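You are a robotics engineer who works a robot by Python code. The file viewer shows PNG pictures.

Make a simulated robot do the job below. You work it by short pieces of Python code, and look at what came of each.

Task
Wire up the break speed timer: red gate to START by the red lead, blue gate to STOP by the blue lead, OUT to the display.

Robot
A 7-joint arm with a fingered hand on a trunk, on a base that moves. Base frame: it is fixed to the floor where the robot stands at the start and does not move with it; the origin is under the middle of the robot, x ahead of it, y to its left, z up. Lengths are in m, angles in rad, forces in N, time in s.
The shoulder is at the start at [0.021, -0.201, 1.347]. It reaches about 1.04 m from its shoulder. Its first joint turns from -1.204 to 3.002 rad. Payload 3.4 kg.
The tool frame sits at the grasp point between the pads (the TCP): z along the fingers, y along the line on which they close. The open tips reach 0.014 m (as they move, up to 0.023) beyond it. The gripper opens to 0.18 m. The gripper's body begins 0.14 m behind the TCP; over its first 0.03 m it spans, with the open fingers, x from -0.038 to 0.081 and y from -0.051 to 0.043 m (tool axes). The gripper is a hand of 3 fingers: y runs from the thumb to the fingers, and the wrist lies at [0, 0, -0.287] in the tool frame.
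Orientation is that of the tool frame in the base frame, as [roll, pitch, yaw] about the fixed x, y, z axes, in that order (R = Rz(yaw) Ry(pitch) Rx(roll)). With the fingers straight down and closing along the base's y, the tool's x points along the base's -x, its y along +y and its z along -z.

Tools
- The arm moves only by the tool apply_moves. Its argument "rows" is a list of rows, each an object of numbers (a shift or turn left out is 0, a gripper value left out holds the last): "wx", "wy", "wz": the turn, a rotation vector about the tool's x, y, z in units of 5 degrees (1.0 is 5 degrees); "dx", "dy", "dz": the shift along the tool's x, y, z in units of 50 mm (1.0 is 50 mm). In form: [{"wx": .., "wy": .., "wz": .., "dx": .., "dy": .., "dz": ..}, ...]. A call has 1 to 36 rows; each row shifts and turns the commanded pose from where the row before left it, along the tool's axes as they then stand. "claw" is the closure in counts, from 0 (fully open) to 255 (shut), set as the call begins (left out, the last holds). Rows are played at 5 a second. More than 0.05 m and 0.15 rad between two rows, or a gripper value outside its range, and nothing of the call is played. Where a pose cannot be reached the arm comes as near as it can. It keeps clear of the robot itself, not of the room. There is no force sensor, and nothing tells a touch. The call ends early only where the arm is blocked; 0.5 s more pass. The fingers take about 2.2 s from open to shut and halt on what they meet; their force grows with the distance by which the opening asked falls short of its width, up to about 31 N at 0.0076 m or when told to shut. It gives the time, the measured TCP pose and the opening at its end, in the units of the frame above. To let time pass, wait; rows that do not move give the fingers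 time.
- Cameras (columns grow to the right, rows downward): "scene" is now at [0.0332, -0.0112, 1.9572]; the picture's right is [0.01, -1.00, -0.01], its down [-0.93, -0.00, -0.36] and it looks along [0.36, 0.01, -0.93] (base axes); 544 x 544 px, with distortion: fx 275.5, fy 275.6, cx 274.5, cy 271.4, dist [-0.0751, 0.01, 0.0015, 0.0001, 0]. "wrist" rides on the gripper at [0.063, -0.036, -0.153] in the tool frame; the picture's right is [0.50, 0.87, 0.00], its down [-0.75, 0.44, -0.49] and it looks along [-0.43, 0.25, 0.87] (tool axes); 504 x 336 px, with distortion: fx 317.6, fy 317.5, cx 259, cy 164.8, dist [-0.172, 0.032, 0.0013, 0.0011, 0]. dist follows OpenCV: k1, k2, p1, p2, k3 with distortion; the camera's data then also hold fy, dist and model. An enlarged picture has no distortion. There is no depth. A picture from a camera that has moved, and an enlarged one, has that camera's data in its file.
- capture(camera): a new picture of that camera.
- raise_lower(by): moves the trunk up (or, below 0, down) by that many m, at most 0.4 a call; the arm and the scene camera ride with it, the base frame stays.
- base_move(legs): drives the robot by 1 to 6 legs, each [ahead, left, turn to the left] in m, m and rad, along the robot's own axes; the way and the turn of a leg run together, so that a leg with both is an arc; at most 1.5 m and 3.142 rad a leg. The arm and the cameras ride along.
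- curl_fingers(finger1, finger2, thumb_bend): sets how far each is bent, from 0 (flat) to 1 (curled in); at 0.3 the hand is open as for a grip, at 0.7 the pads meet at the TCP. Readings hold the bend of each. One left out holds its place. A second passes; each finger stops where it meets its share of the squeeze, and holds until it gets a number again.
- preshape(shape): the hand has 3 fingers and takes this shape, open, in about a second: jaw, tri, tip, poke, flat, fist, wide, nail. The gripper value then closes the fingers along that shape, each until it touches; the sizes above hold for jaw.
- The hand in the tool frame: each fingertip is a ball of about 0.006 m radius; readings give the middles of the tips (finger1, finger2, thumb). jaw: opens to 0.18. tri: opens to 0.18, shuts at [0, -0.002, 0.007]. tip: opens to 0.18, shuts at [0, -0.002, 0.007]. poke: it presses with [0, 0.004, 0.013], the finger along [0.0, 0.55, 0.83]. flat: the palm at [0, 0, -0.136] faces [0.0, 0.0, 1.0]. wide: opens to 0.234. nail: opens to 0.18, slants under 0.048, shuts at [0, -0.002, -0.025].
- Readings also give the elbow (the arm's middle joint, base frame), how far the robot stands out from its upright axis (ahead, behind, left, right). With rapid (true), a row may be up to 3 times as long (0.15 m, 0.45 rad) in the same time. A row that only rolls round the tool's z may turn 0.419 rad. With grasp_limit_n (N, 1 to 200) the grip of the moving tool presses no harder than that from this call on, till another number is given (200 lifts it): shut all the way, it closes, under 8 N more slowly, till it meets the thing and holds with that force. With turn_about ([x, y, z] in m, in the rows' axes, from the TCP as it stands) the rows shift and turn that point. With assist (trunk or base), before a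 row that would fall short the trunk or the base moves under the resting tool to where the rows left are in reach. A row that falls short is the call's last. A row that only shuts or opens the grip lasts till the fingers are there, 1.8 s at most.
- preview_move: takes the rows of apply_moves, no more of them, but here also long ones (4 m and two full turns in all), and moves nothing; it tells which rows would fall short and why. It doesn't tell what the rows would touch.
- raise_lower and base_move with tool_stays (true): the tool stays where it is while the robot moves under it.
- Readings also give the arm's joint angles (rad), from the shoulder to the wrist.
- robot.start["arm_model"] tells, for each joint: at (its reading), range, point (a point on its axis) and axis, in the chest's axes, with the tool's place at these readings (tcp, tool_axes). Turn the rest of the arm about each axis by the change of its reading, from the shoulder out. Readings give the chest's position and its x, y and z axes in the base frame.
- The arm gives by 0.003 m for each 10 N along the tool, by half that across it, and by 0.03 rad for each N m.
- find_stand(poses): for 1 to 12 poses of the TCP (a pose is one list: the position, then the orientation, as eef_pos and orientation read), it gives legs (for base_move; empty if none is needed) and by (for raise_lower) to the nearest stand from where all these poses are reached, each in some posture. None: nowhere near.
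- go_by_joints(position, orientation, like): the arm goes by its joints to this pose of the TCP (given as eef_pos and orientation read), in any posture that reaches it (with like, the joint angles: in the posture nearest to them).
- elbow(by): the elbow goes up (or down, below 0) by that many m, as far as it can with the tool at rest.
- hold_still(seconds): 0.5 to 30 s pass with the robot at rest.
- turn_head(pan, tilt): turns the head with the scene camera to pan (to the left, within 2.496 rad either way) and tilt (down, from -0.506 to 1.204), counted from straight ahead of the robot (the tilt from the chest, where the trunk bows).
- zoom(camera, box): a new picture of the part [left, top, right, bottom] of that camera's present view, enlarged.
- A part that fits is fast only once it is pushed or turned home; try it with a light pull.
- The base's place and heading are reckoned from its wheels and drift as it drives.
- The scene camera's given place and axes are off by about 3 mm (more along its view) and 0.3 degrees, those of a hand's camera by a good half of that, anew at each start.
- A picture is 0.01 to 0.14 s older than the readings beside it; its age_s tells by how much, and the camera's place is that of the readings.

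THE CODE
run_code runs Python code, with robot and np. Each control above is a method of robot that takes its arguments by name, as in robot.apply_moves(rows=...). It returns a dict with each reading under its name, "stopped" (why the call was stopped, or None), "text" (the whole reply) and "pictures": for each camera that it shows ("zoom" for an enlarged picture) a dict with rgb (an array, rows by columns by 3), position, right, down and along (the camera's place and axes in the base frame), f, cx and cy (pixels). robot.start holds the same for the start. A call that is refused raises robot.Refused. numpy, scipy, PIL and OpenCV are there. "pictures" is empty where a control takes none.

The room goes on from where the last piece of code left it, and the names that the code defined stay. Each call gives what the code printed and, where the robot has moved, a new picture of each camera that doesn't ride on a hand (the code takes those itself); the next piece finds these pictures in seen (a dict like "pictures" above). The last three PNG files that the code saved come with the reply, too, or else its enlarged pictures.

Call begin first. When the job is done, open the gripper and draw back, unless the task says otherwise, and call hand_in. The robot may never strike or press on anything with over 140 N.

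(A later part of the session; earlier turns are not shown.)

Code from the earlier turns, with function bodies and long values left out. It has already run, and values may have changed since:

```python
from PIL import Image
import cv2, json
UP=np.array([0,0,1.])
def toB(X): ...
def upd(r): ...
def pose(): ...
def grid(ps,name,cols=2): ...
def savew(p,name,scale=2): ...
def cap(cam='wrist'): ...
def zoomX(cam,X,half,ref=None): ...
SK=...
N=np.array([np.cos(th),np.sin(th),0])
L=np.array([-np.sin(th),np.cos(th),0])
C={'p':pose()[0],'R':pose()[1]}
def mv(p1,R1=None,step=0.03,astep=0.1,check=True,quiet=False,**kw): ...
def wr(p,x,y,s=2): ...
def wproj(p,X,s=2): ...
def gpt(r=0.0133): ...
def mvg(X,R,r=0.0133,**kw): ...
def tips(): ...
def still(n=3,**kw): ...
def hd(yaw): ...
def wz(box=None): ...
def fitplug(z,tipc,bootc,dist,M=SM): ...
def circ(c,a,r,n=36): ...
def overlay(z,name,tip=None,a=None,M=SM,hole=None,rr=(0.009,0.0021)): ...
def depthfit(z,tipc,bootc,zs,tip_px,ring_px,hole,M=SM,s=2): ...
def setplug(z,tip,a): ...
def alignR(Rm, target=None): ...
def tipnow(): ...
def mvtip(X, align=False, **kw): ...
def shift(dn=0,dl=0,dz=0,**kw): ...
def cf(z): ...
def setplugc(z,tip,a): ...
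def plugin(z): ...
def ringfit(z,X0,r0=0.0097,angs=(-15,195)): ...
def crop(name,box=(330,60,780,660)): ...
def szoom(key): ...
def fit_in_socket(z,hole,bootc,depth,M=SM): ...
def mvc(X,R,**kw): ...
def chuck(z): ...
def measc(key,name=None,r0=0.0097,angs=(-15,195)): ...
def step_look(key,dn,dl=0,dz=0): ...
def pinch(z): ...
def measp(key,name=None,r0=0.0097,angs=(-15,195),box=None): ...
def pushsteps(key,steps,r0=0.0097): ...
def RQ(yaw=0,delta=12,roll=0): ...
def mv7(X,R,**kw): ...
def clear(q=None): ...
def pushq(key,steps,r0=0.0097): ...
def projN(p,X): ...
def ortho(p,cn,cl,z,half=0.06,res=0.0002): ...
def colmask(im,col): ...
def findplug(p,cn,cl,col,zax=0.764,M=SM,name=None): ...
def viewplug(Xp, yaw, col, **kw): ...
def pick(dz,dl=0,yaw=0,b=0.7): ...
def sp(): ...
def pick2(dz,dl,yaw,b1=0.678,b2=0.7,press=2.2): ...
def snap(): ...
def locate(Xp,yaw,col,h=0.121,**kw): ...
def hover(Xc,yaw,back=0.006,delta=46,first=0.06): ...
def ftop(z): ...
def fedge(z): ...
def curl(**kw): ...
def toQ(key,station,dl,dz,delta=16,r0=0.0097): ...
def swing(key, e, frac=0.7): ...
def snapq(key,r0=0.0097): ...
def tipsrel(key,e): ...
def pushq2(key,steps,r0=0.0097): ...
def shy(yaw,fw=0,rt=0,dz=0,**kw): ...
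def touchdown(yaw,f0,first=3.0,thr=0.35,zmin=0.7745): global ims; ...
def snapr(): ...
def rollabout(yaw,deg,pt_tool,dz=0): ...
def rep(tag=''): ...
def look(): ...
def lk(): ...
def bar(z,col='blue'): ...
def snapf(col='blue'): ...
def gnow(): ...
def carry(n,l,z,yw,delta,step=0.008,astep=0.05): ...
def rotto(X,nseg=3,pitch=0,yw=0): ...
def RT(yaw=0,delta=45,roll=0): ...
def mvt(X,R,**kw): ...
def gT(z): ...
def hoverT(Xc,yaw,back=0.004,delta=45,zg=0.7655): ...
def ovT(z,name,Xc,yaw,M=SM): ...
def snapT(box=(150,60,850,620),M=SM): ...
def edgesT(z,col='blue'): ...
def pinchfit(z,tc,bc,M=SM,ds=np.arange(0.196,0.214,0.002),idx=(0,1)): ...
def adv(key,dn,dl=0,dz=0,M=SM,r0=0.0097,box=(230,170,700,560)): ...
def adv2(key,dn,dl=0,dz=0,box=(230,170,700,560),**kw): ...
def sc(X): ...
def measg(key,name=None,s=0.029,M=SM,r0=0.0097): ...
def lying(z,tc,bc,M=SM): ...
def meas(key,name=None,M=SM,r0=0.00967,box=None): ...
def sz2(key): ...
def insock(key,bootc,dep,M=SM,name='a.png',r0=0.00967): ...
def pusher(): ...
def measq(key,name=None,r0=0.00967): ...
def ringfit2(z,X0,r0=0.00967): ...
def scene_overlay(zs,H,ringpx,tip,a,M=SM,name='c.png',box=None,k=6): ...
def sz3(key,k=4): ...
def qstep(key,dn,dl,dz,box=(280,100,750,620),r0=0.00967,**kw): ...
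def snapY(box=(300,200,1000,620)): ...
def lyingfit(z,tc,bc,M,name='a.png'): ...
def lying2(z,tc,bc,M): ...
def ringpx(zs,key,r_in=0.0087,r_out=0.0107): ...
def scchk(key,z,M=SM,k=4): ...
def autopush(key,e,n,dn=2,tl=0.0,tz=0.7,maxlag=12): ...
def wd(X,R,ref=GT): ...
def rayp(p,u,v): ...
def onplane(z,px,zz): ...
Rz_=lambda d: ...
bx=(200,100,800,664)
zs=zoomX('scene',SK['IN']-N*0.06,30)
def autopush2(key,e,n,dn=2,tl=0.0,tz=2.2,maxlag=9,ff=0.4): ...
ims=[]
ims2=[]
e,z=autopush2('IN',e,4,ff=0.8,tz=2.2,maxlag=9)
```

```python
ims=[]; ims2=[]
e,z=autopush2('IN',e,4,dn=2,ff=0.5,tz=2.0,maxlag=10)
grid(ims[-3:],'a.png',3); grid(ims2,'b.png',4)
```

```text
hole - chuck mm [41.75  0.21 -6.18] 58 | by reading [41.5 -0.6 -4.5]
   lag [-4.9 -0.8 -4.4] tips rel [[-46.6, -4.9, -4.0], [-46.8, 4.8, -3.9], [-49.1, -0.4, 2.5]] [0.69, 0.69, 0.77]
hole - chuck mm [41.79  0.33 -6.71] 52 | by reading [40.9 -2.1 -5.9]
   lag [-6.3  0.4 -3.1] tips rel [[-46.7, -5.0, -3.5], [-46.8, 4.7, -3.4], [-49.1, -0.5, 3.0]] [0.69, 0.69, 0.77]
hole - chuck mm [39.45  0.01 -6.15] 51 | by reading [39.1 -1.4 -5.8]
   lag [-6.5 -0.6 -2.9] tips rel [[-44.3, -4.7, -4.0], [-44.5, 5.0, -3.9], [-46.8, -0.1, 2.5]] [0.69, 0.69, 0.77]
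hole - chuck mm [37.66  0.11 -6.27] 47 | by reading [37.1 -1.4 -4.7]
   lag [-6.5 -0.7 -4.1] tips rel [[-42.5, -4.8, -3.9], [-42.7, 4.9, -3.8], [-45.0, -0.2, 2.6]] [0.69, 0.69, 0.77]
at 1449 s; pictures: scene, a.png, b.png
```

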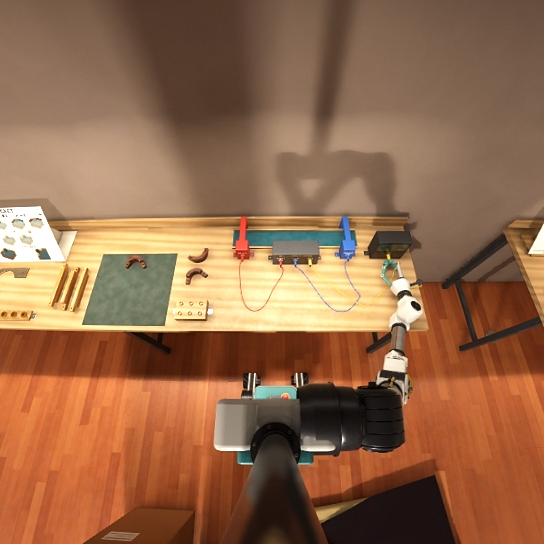

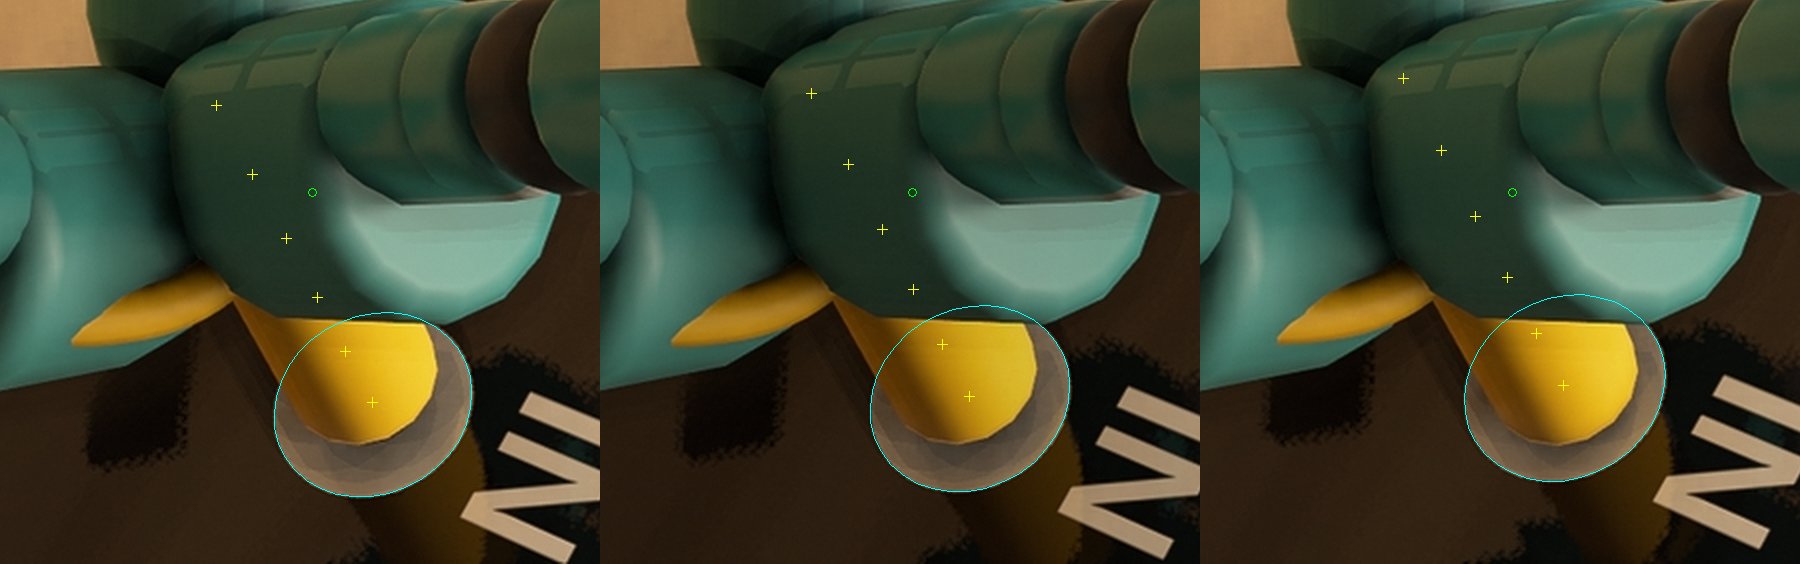

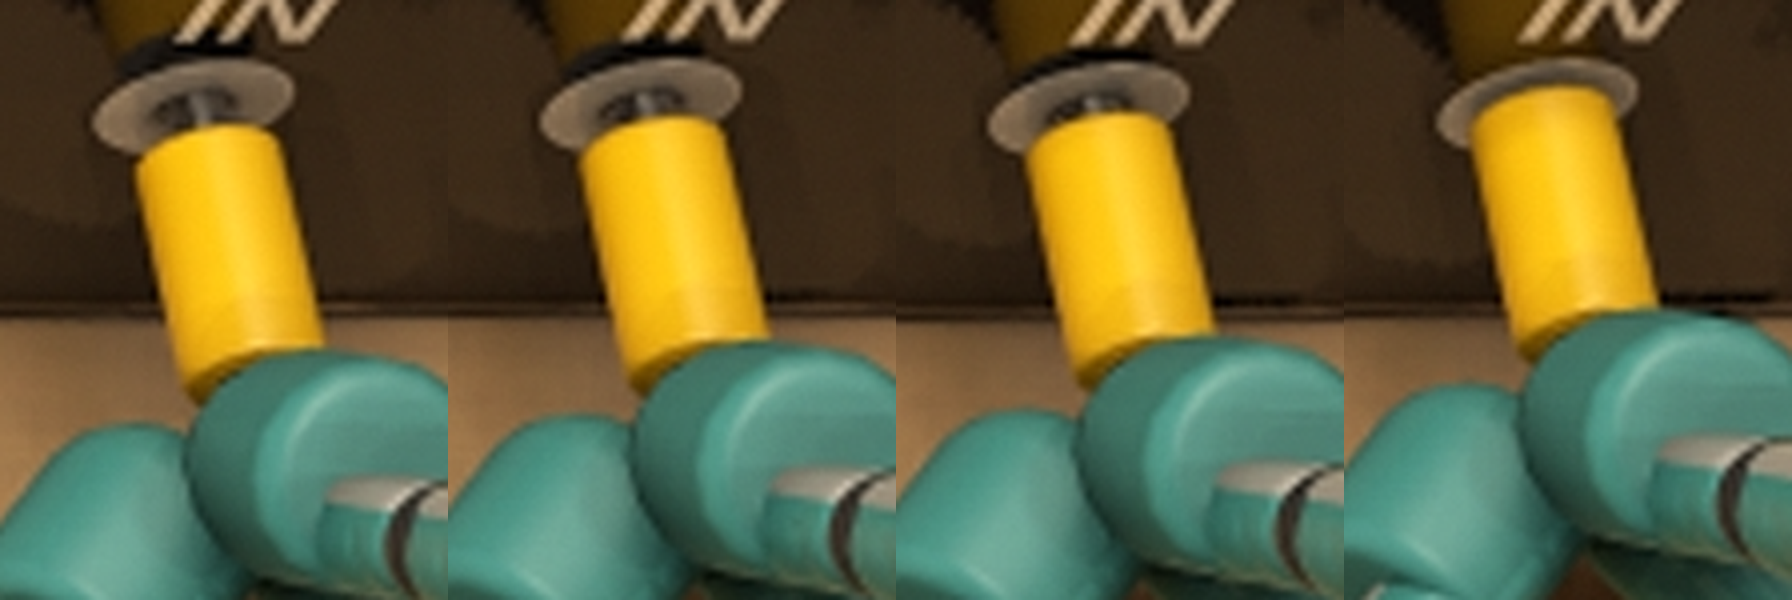

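```python
ims=[]; ims2=[]
e,z=autopush2('IN',e,3,dn=1.4,ff=0.5,tz=2.3,maxlag=9)
grid(ims[-3:],'a.png',3); grid(ims2,'b.png',3)
```

```text
hole - chuck mm [37.36 -0.15 -6.39] 48 | by reading [36.8 -1.4 -4.8]
   lag [-7.7 -0.7 -4.2] tips rel [[-42.2, -4.5, -3.8], [-42.4, 5.2, -3.7], [-44.7, 0.0, 2.7]] [0.69, 0.69, 0.77]
hole - chuck mm [36.25  0.2  -6.9 ] 46 | by reading [35.3 -1.5 -5.9]
   lag [-7.5 -0.7 -3.3] tips rel [[-41.1, -4.8, -3.3], [-41.3, 4.9, -3.2], [-43.6, -0.3, 3.2]] [0.69, 0.69, 0.77]
hole - chuck mm [35.79  0.38 -6.73] 44 | by reading [34.8 -1.3 -5.6]
   lag [-8.5 -1.  -3.3] tips rel [[-40.7, -5.0, -3.5], [-40.9, 4.7, -3.3], [-44.3, -0.3, 1.6]] [0.69, 0.69, 0.78]
at 1450 s; pictures: scene, a.png, b.png
```

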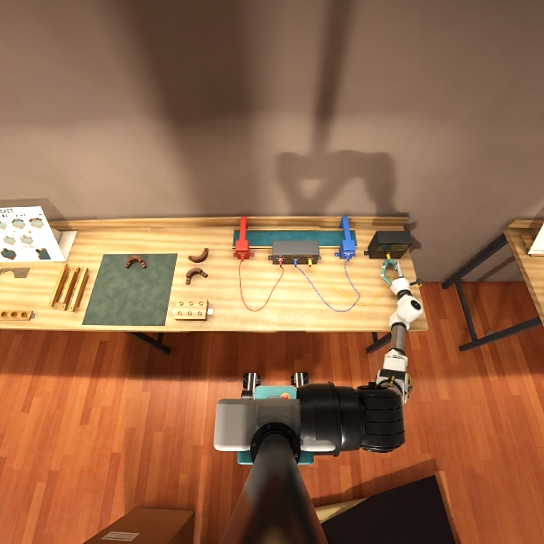

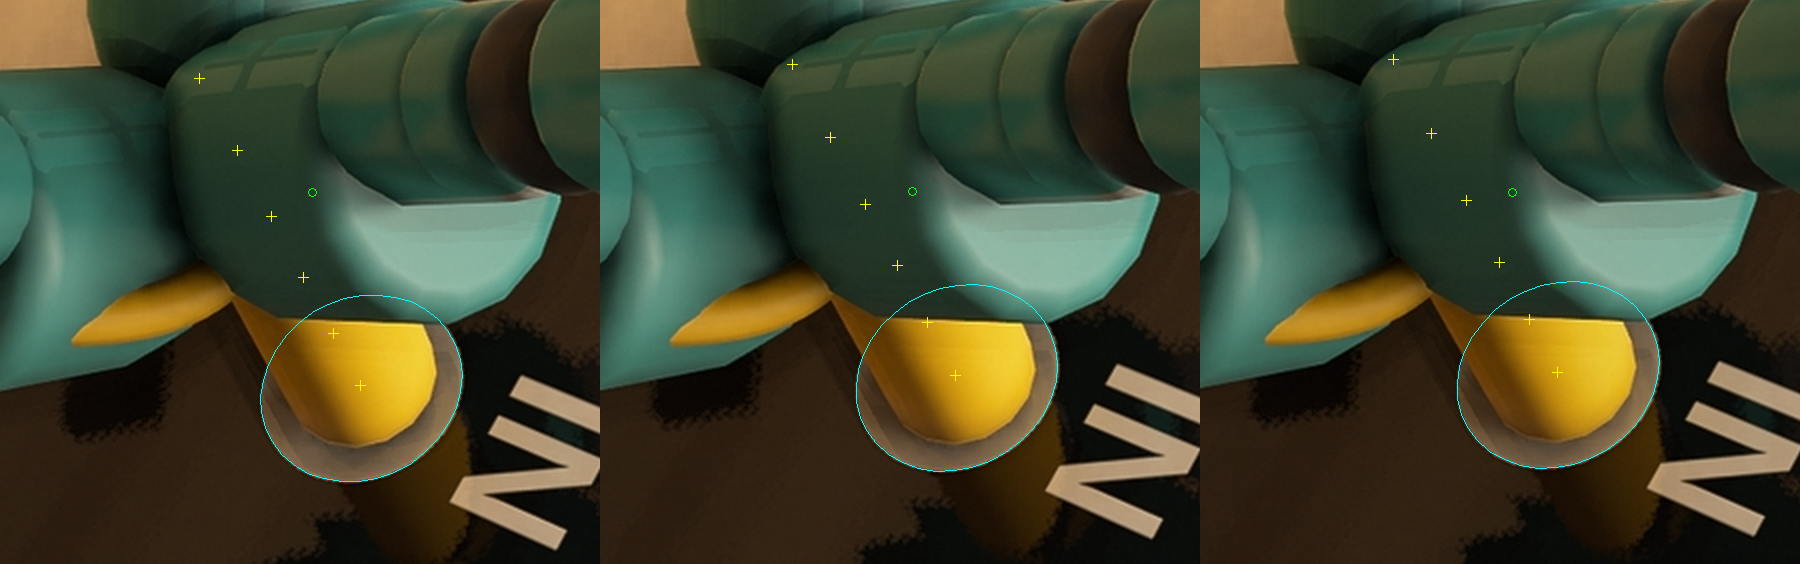

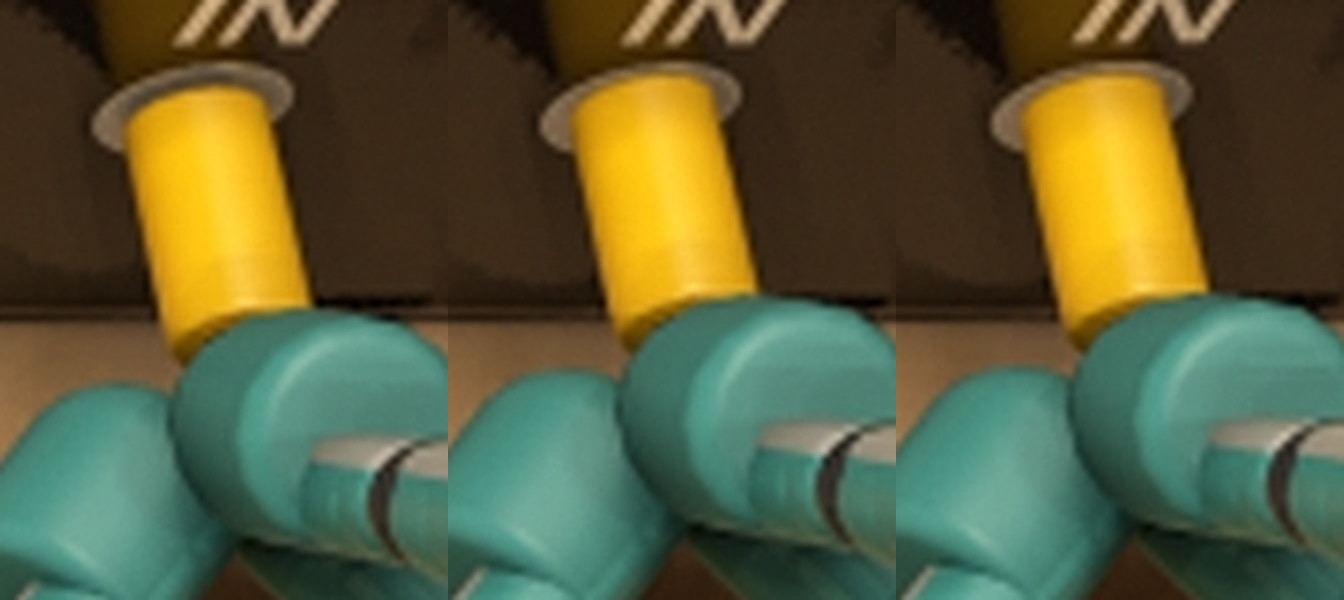

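```python
ims=[]; ims2=[]
for d in ((-4,0.5,-2),(-6,0.5,-2.5),(-9,0,-1.5),(-9,0,0)):
    e,z=qstep('IN',*d,box=bx)
shift(-4,0,20,step=0.006); shift(-10,0,30,step=0.008)
ims2.append(sz3('IN'))
grid(ims2[-4:],'b.png',4)
z=cap('wrist'); savew(z,'c.png')
```

```text
hole - chuck mm [35.   -0.13 -5.58] 49 | by reading [35.5 -1.2 -6.2]
   lag [-5.2 -1.6 -0.8] tips rel [[-39.9, -4.5, -4.6], [-40.0, 5.2, -4.5], [-43.5, -0.5, 1.9]] [0.69, 0.69, 0.77]
hole - chuck mm [37.78 -1.12 -4.05] 51 | by reading [36.6 -2.5 -1.8]
   lag [-0.2 -0.9 -2.7] tips rel [[-42.3, -3.3, -5.3], [-41.5, 7.1, -3.4], [-44.1, 1.5, 0.4]] [0.69, 0.69, 0.76]
hole - chuck mm [47.11 -1.62 -2.8 ] 43 | by reading [46.3 -2.7 -1.6]
   lag [-1.  -0.6 -1.4] tips rel [[-51.4, -3.0, -5.3], [-50.9, 7.6, -4.7], [-53.4, 2.0, -0.8]] [0.69, 0.69, 0.76]
hole - chuck mm [55.66 -1.79 -2.2 ] 31 | by reading [56.2 -3.3 -1.8]
   lag [-1.9 -0.1 -1.2] tips rel [[-60.9, -3.5, -6.1], [-59.4, 7.8, -5.3], [-62.0, 2.2, -1.4]] [0.69, 0.69, 0.76]
at [ 0.646  -0.5521  0.8281] err mm [-1.2 -0.3 -2.3] ang [-0.23 -0.09  0.14] q [ 0.04  0.5   0.16  1.03 -0.91  0.39 -1.85] w 0.0
at [ 0.6355 -0.5514  0.8587] err mm [-1.7  0.4 -1.7] ang [-0.23  0.03  0.14] q [-0.04  0.57  0.13  1.16 -0.93  0.32 -1.72] w 0.0
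at 1456 s; pictures: scene, b.png, c.png
```

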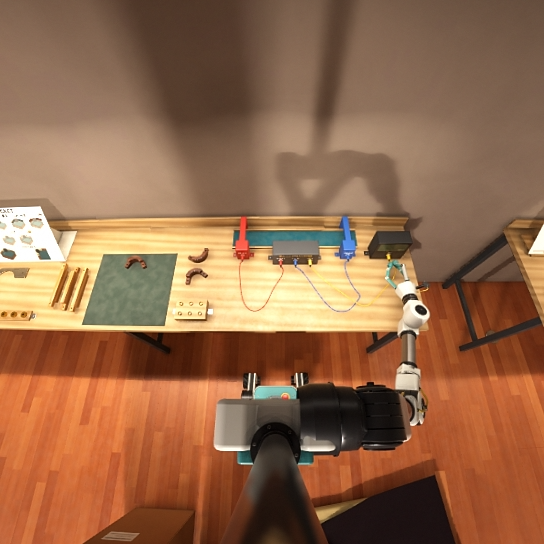

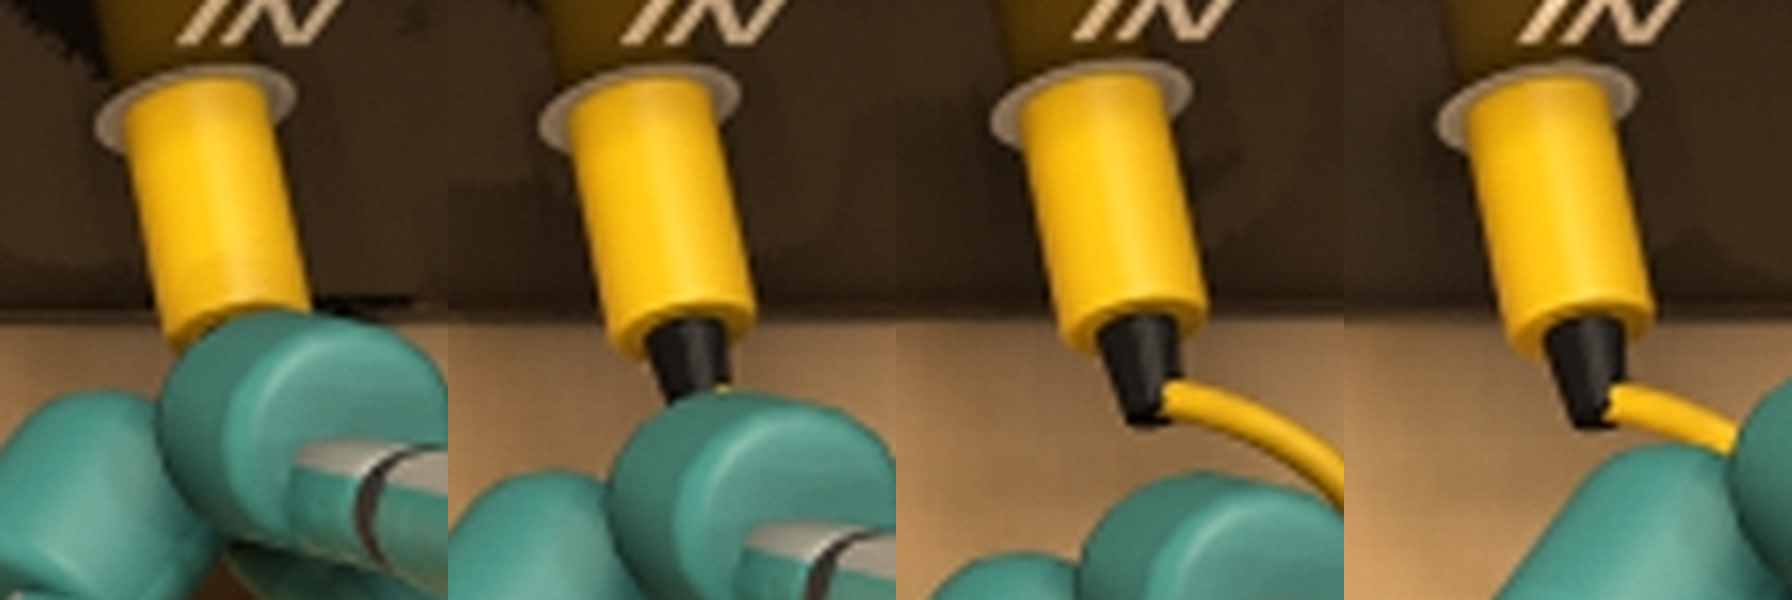

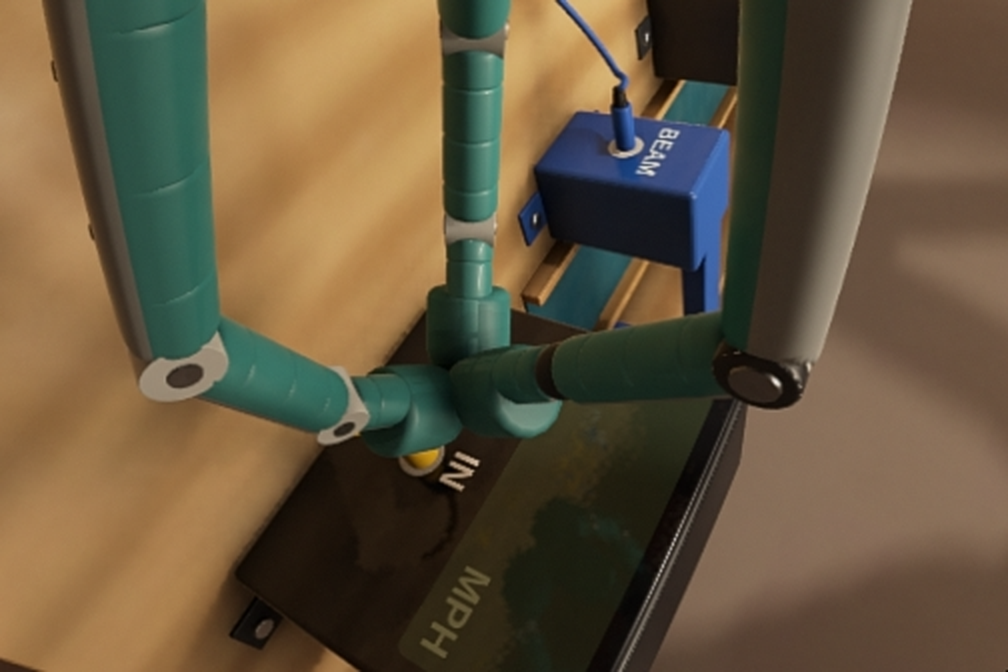

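```python
shift(-45,0,70,step=0.015,check=True)
curl(thumb_bend=0.70); curl(finger1=0.62,finger2=0.62,thumb_bend=0.62); curl(finger1=0.3,finger2=0.3,thumb_bend=0.3); rep()
shift(-50,0,40,step=0.02,check=True)
upd(robot.hold_still(seconds=2))
grid([sz3(k) for k in ['red','START','STOP','OUT','blue','IN']],'a.png',3)
zs=zoomX('scene',SK['OUT']-N*0.08-L*0.05,105); Image.fromarray(zs['rgb']).resize((1088,1088),Image.LANCZOS).save('b.png')
zs=zoomX('scene',SK['IN']+UP*0.03,30); Image.fromarray(zs['rgb']).resize((816,816),Image.LANCZOS).save('c.png')
```

```text
at [ 0.5906 -0.5514  0.9282] err mm [-1.5  0.4 -2.2] ang [-0.23  0.03  0.14] q [-0.3   0.75  0.15  1.47 -0.94  0.18 -1.47] w 0.0
 fingers [0.32, 0.31, 0.31] [[0.0791, 0.0462, 0.0084], [-0.0807, 0.0466, 0.0086], [0.0, -0.0958, 0.0067]] sp 162.6 w 0.146
at [ 0.5422 -0.5519  0.9692] err mm [ 0.  -0.2 -1.2] ang [-0.23 -0.09  0.14] q [-0.53  0.82  0.29  1.65 -0.92  0.14 -1.39] w 0.1518
at 1465 s; pictures: scene, a.png, b.png, c.png
```

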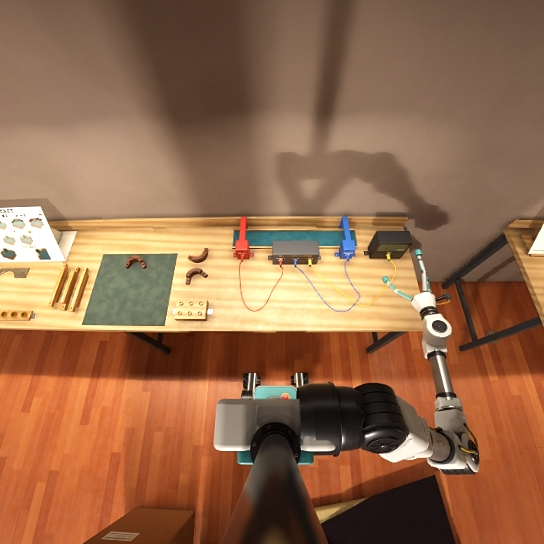

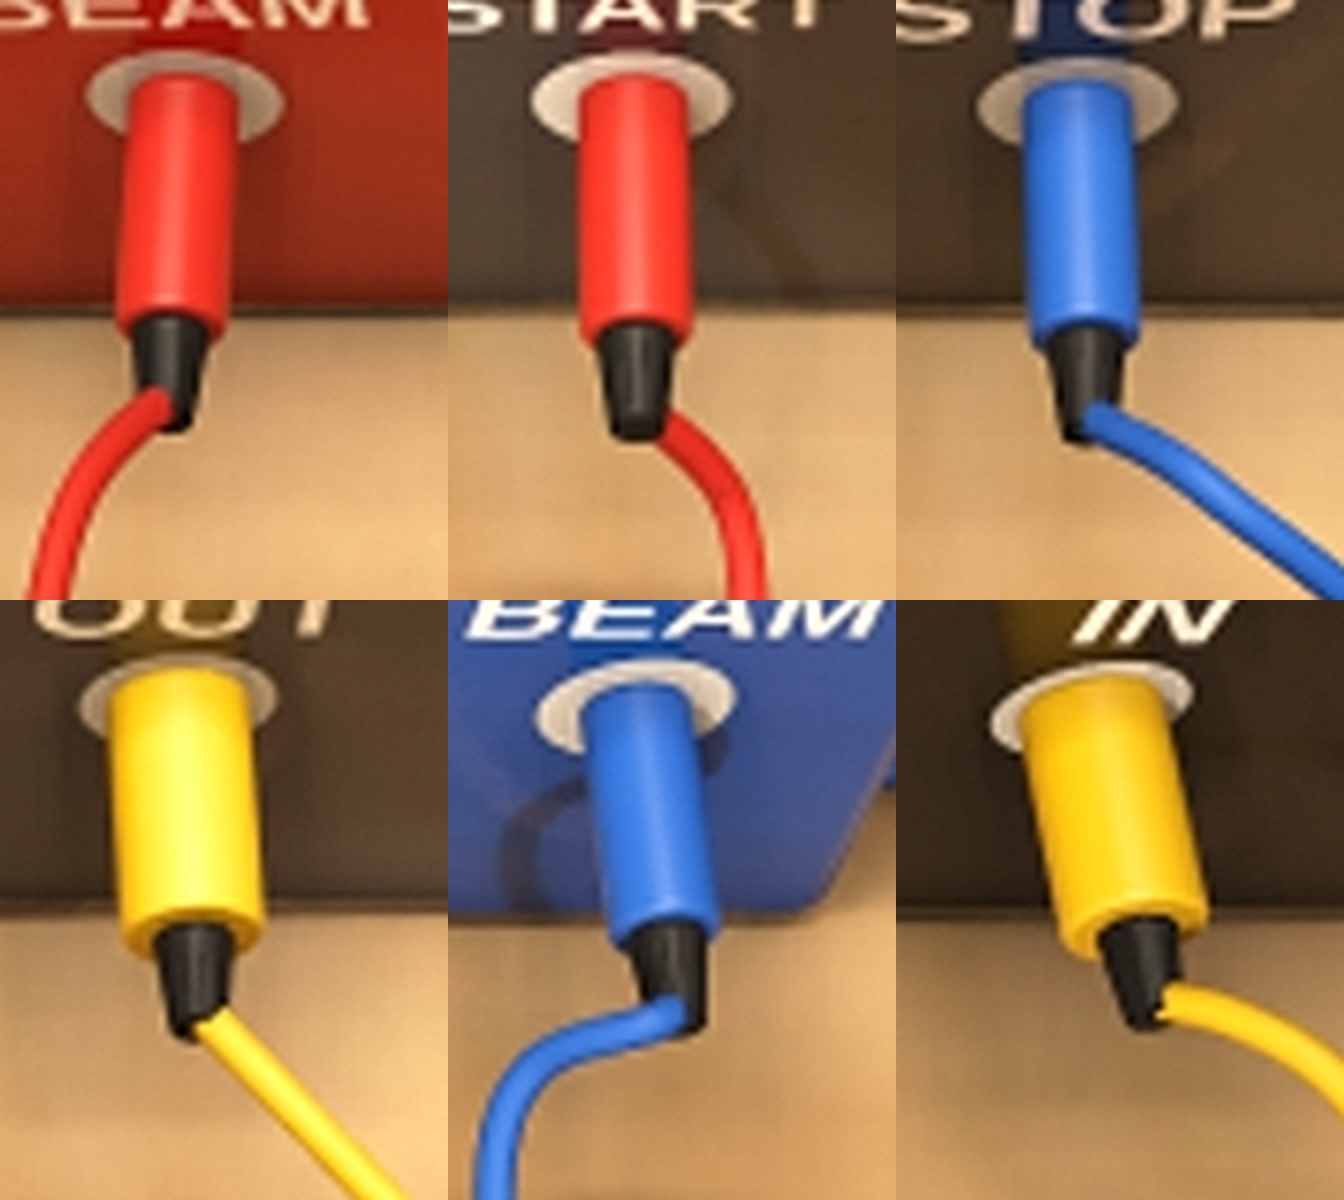

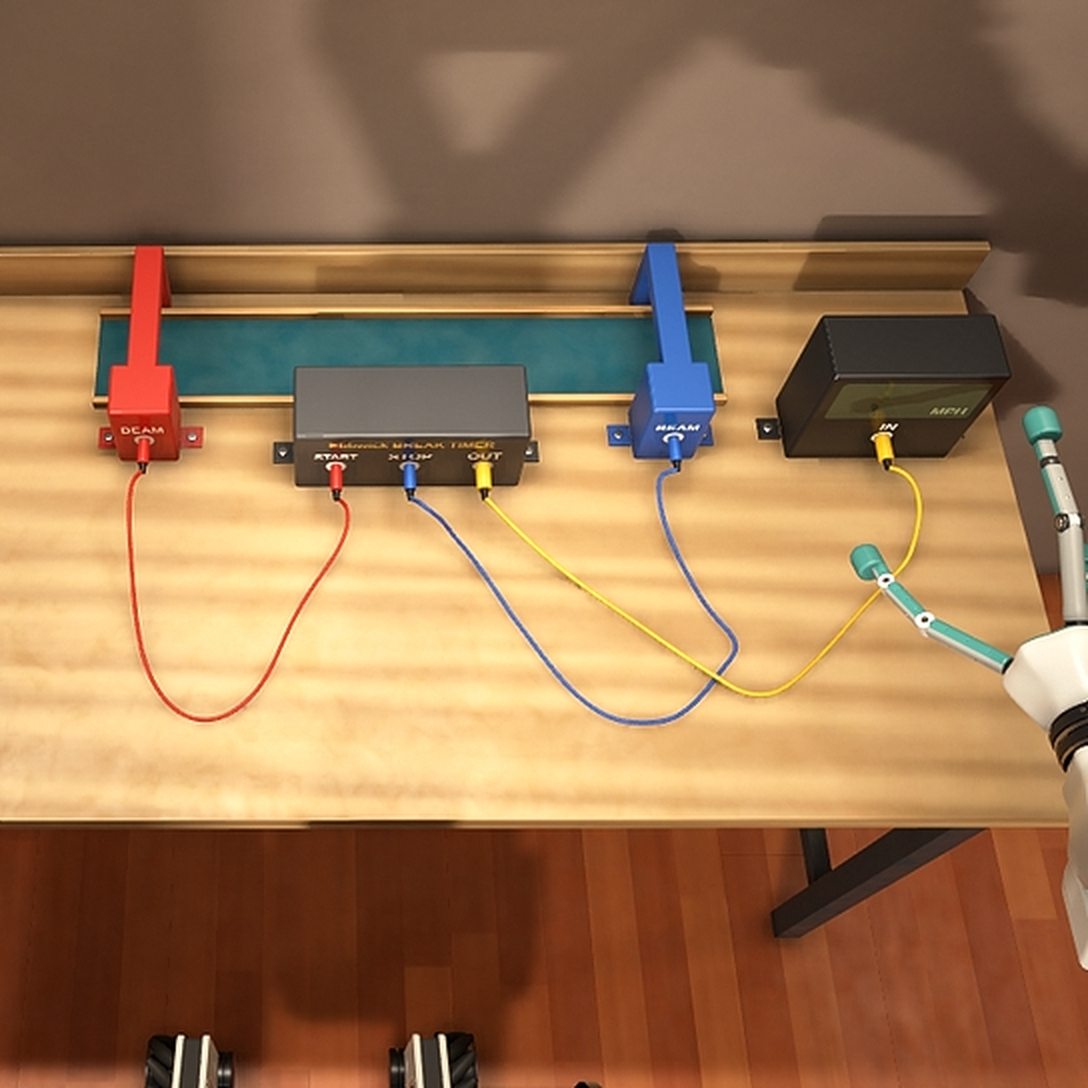

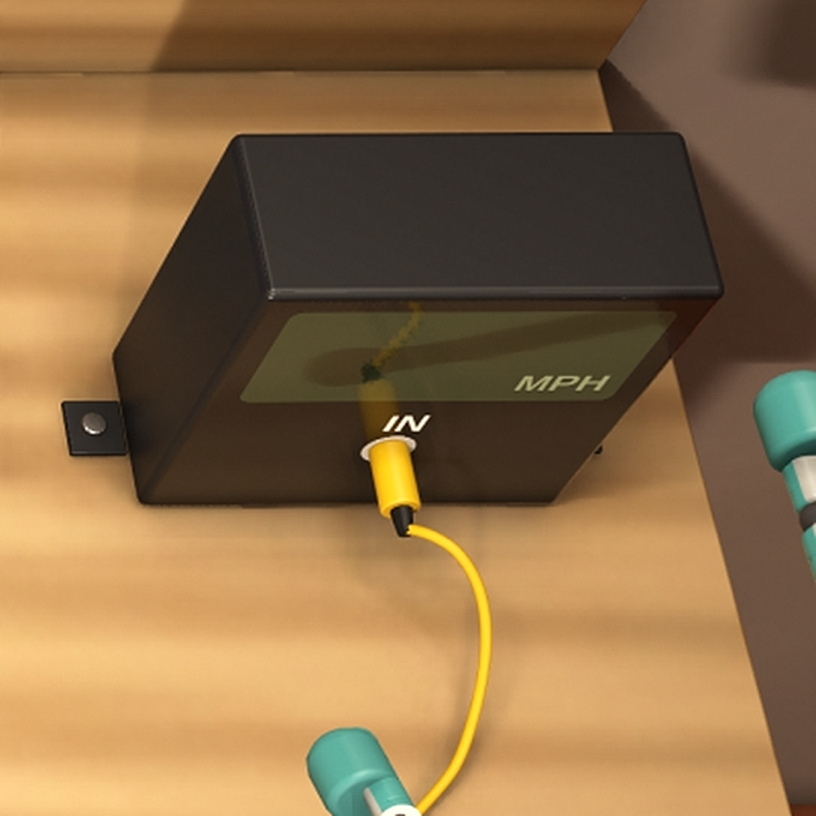

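```python
shift(-20,0,50,step=0.02,check=True)
upd(robot.apply_moves(rows=[{'dx':0}]*6,claw=0)); rep()
upd(robot.hold_still(seconds=3))
s0=robot.start['pictures']['scene']; s1=robot.capture(camera='scene')['pictures']['scene']
def topview(pc):
    ns=np.linspace(0.95,0.25,420); ls=np.linspace(1.3,-0.8,1260)
    PP=ns[:,None,None]*N+ls[None,:,None]*L+0.765*UP
    d=PP-np.array(pc['position']); x=d@np.array(pc['right'])/(d@np.array(pc['along'])); y=d@np.array(pc['down'])/(d@np.array(pc['along']))
    r2=x*x+y*y; k=1-0.0751*r2+0.01*r2*r2
    return cv2.remap(np.asarray(pc['rgb']).astype(np.uint8),(275.5*x*k+274.5).astype(np.float32),(275.6*y*k+271.4).astype(np.float32),cv2.INTER_CUBIC)
Image.fromarray(np.vstack([topview(s0),topview(s1)])).save('a.png')
grid([sz3(k,3) for k in ['red','START','STOP','OUT','blue','IN']],'b.png',3)
print(toB(pose()[0]),clear())
```

```text
at [ 0.5209 -0.5518  1.0205] err mm [-1.3 -0.   0.1] ang [-0.23  0.03  0.14] q [-0.73  0.92  0.42  1.79 -0.89  0.07 -1.28] w 0.1518
 jaw [0.3, 0.3, 0.29] [[0.0839, 0.0478, 0.0081], [-0.0836, 0.0475, 0.0074], [0.0006, -0.0957, 0.0071]] sp 165.9 w 0.18
[ 0.5208 -0.5517  1.0208] {'block': array([ 0.227, -0.565,  1.048]), 'ax6': array([0.28, 0.29, 0.91]), 'wrist': array([ 0.245, -0.546,  1.109]), 'fore': array([-0.006, -0.549,  1.113]), 'elbow': array([-0.108, -0.515,  1.16 ])}
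at 1470 s; pictures: scene, a.png, b.png
```

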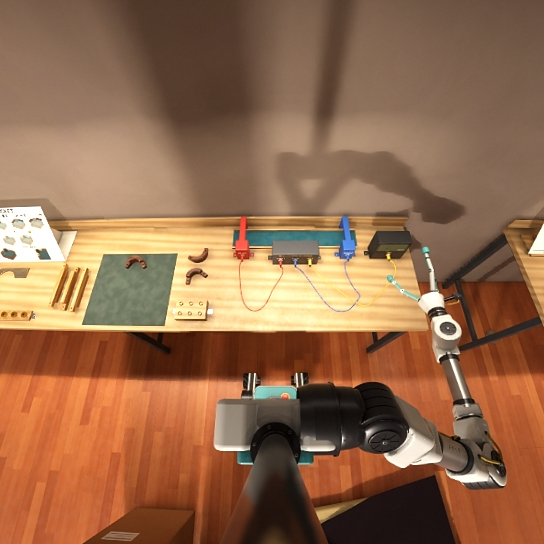

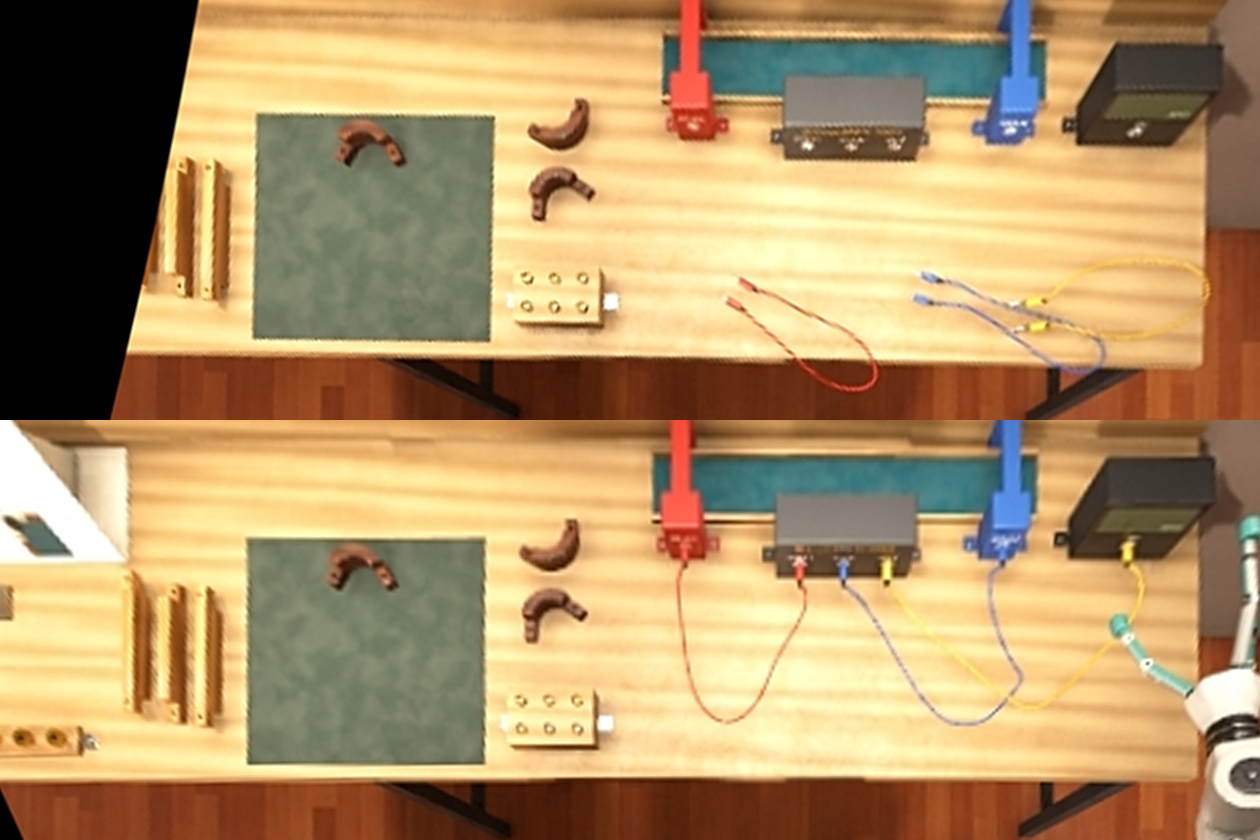

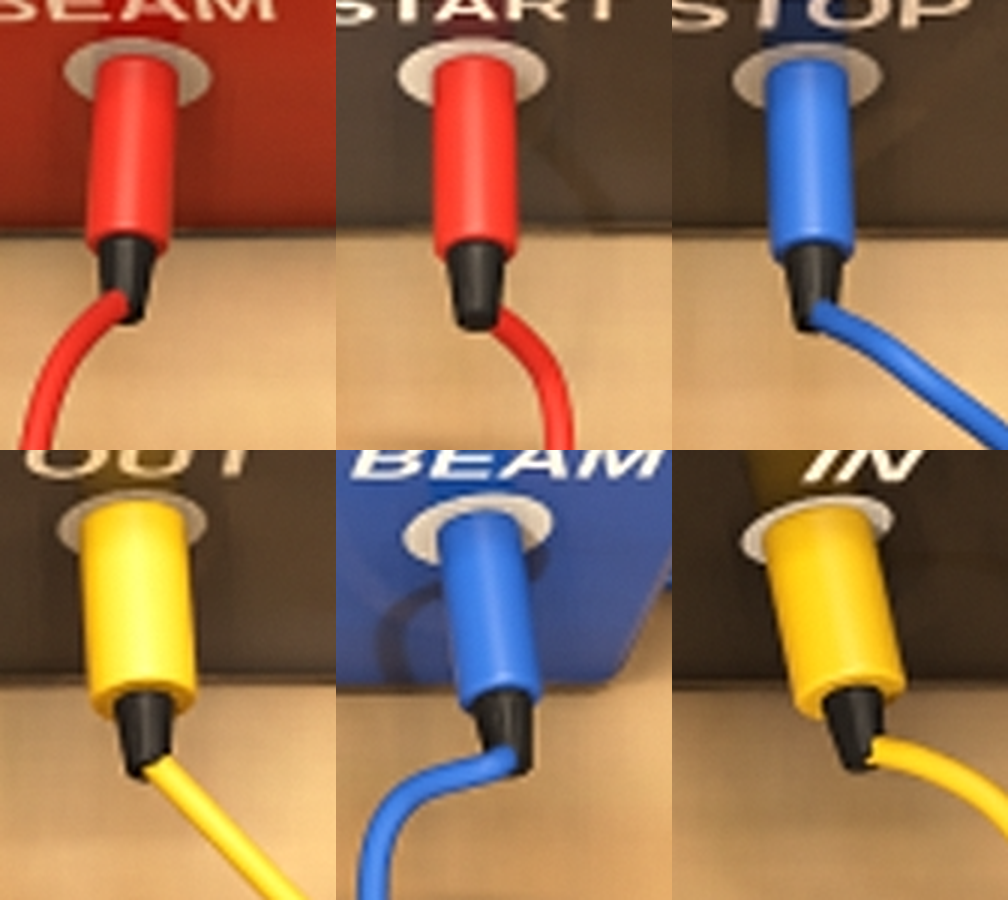

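Request:
hand_in()

```text
Handed in.
```

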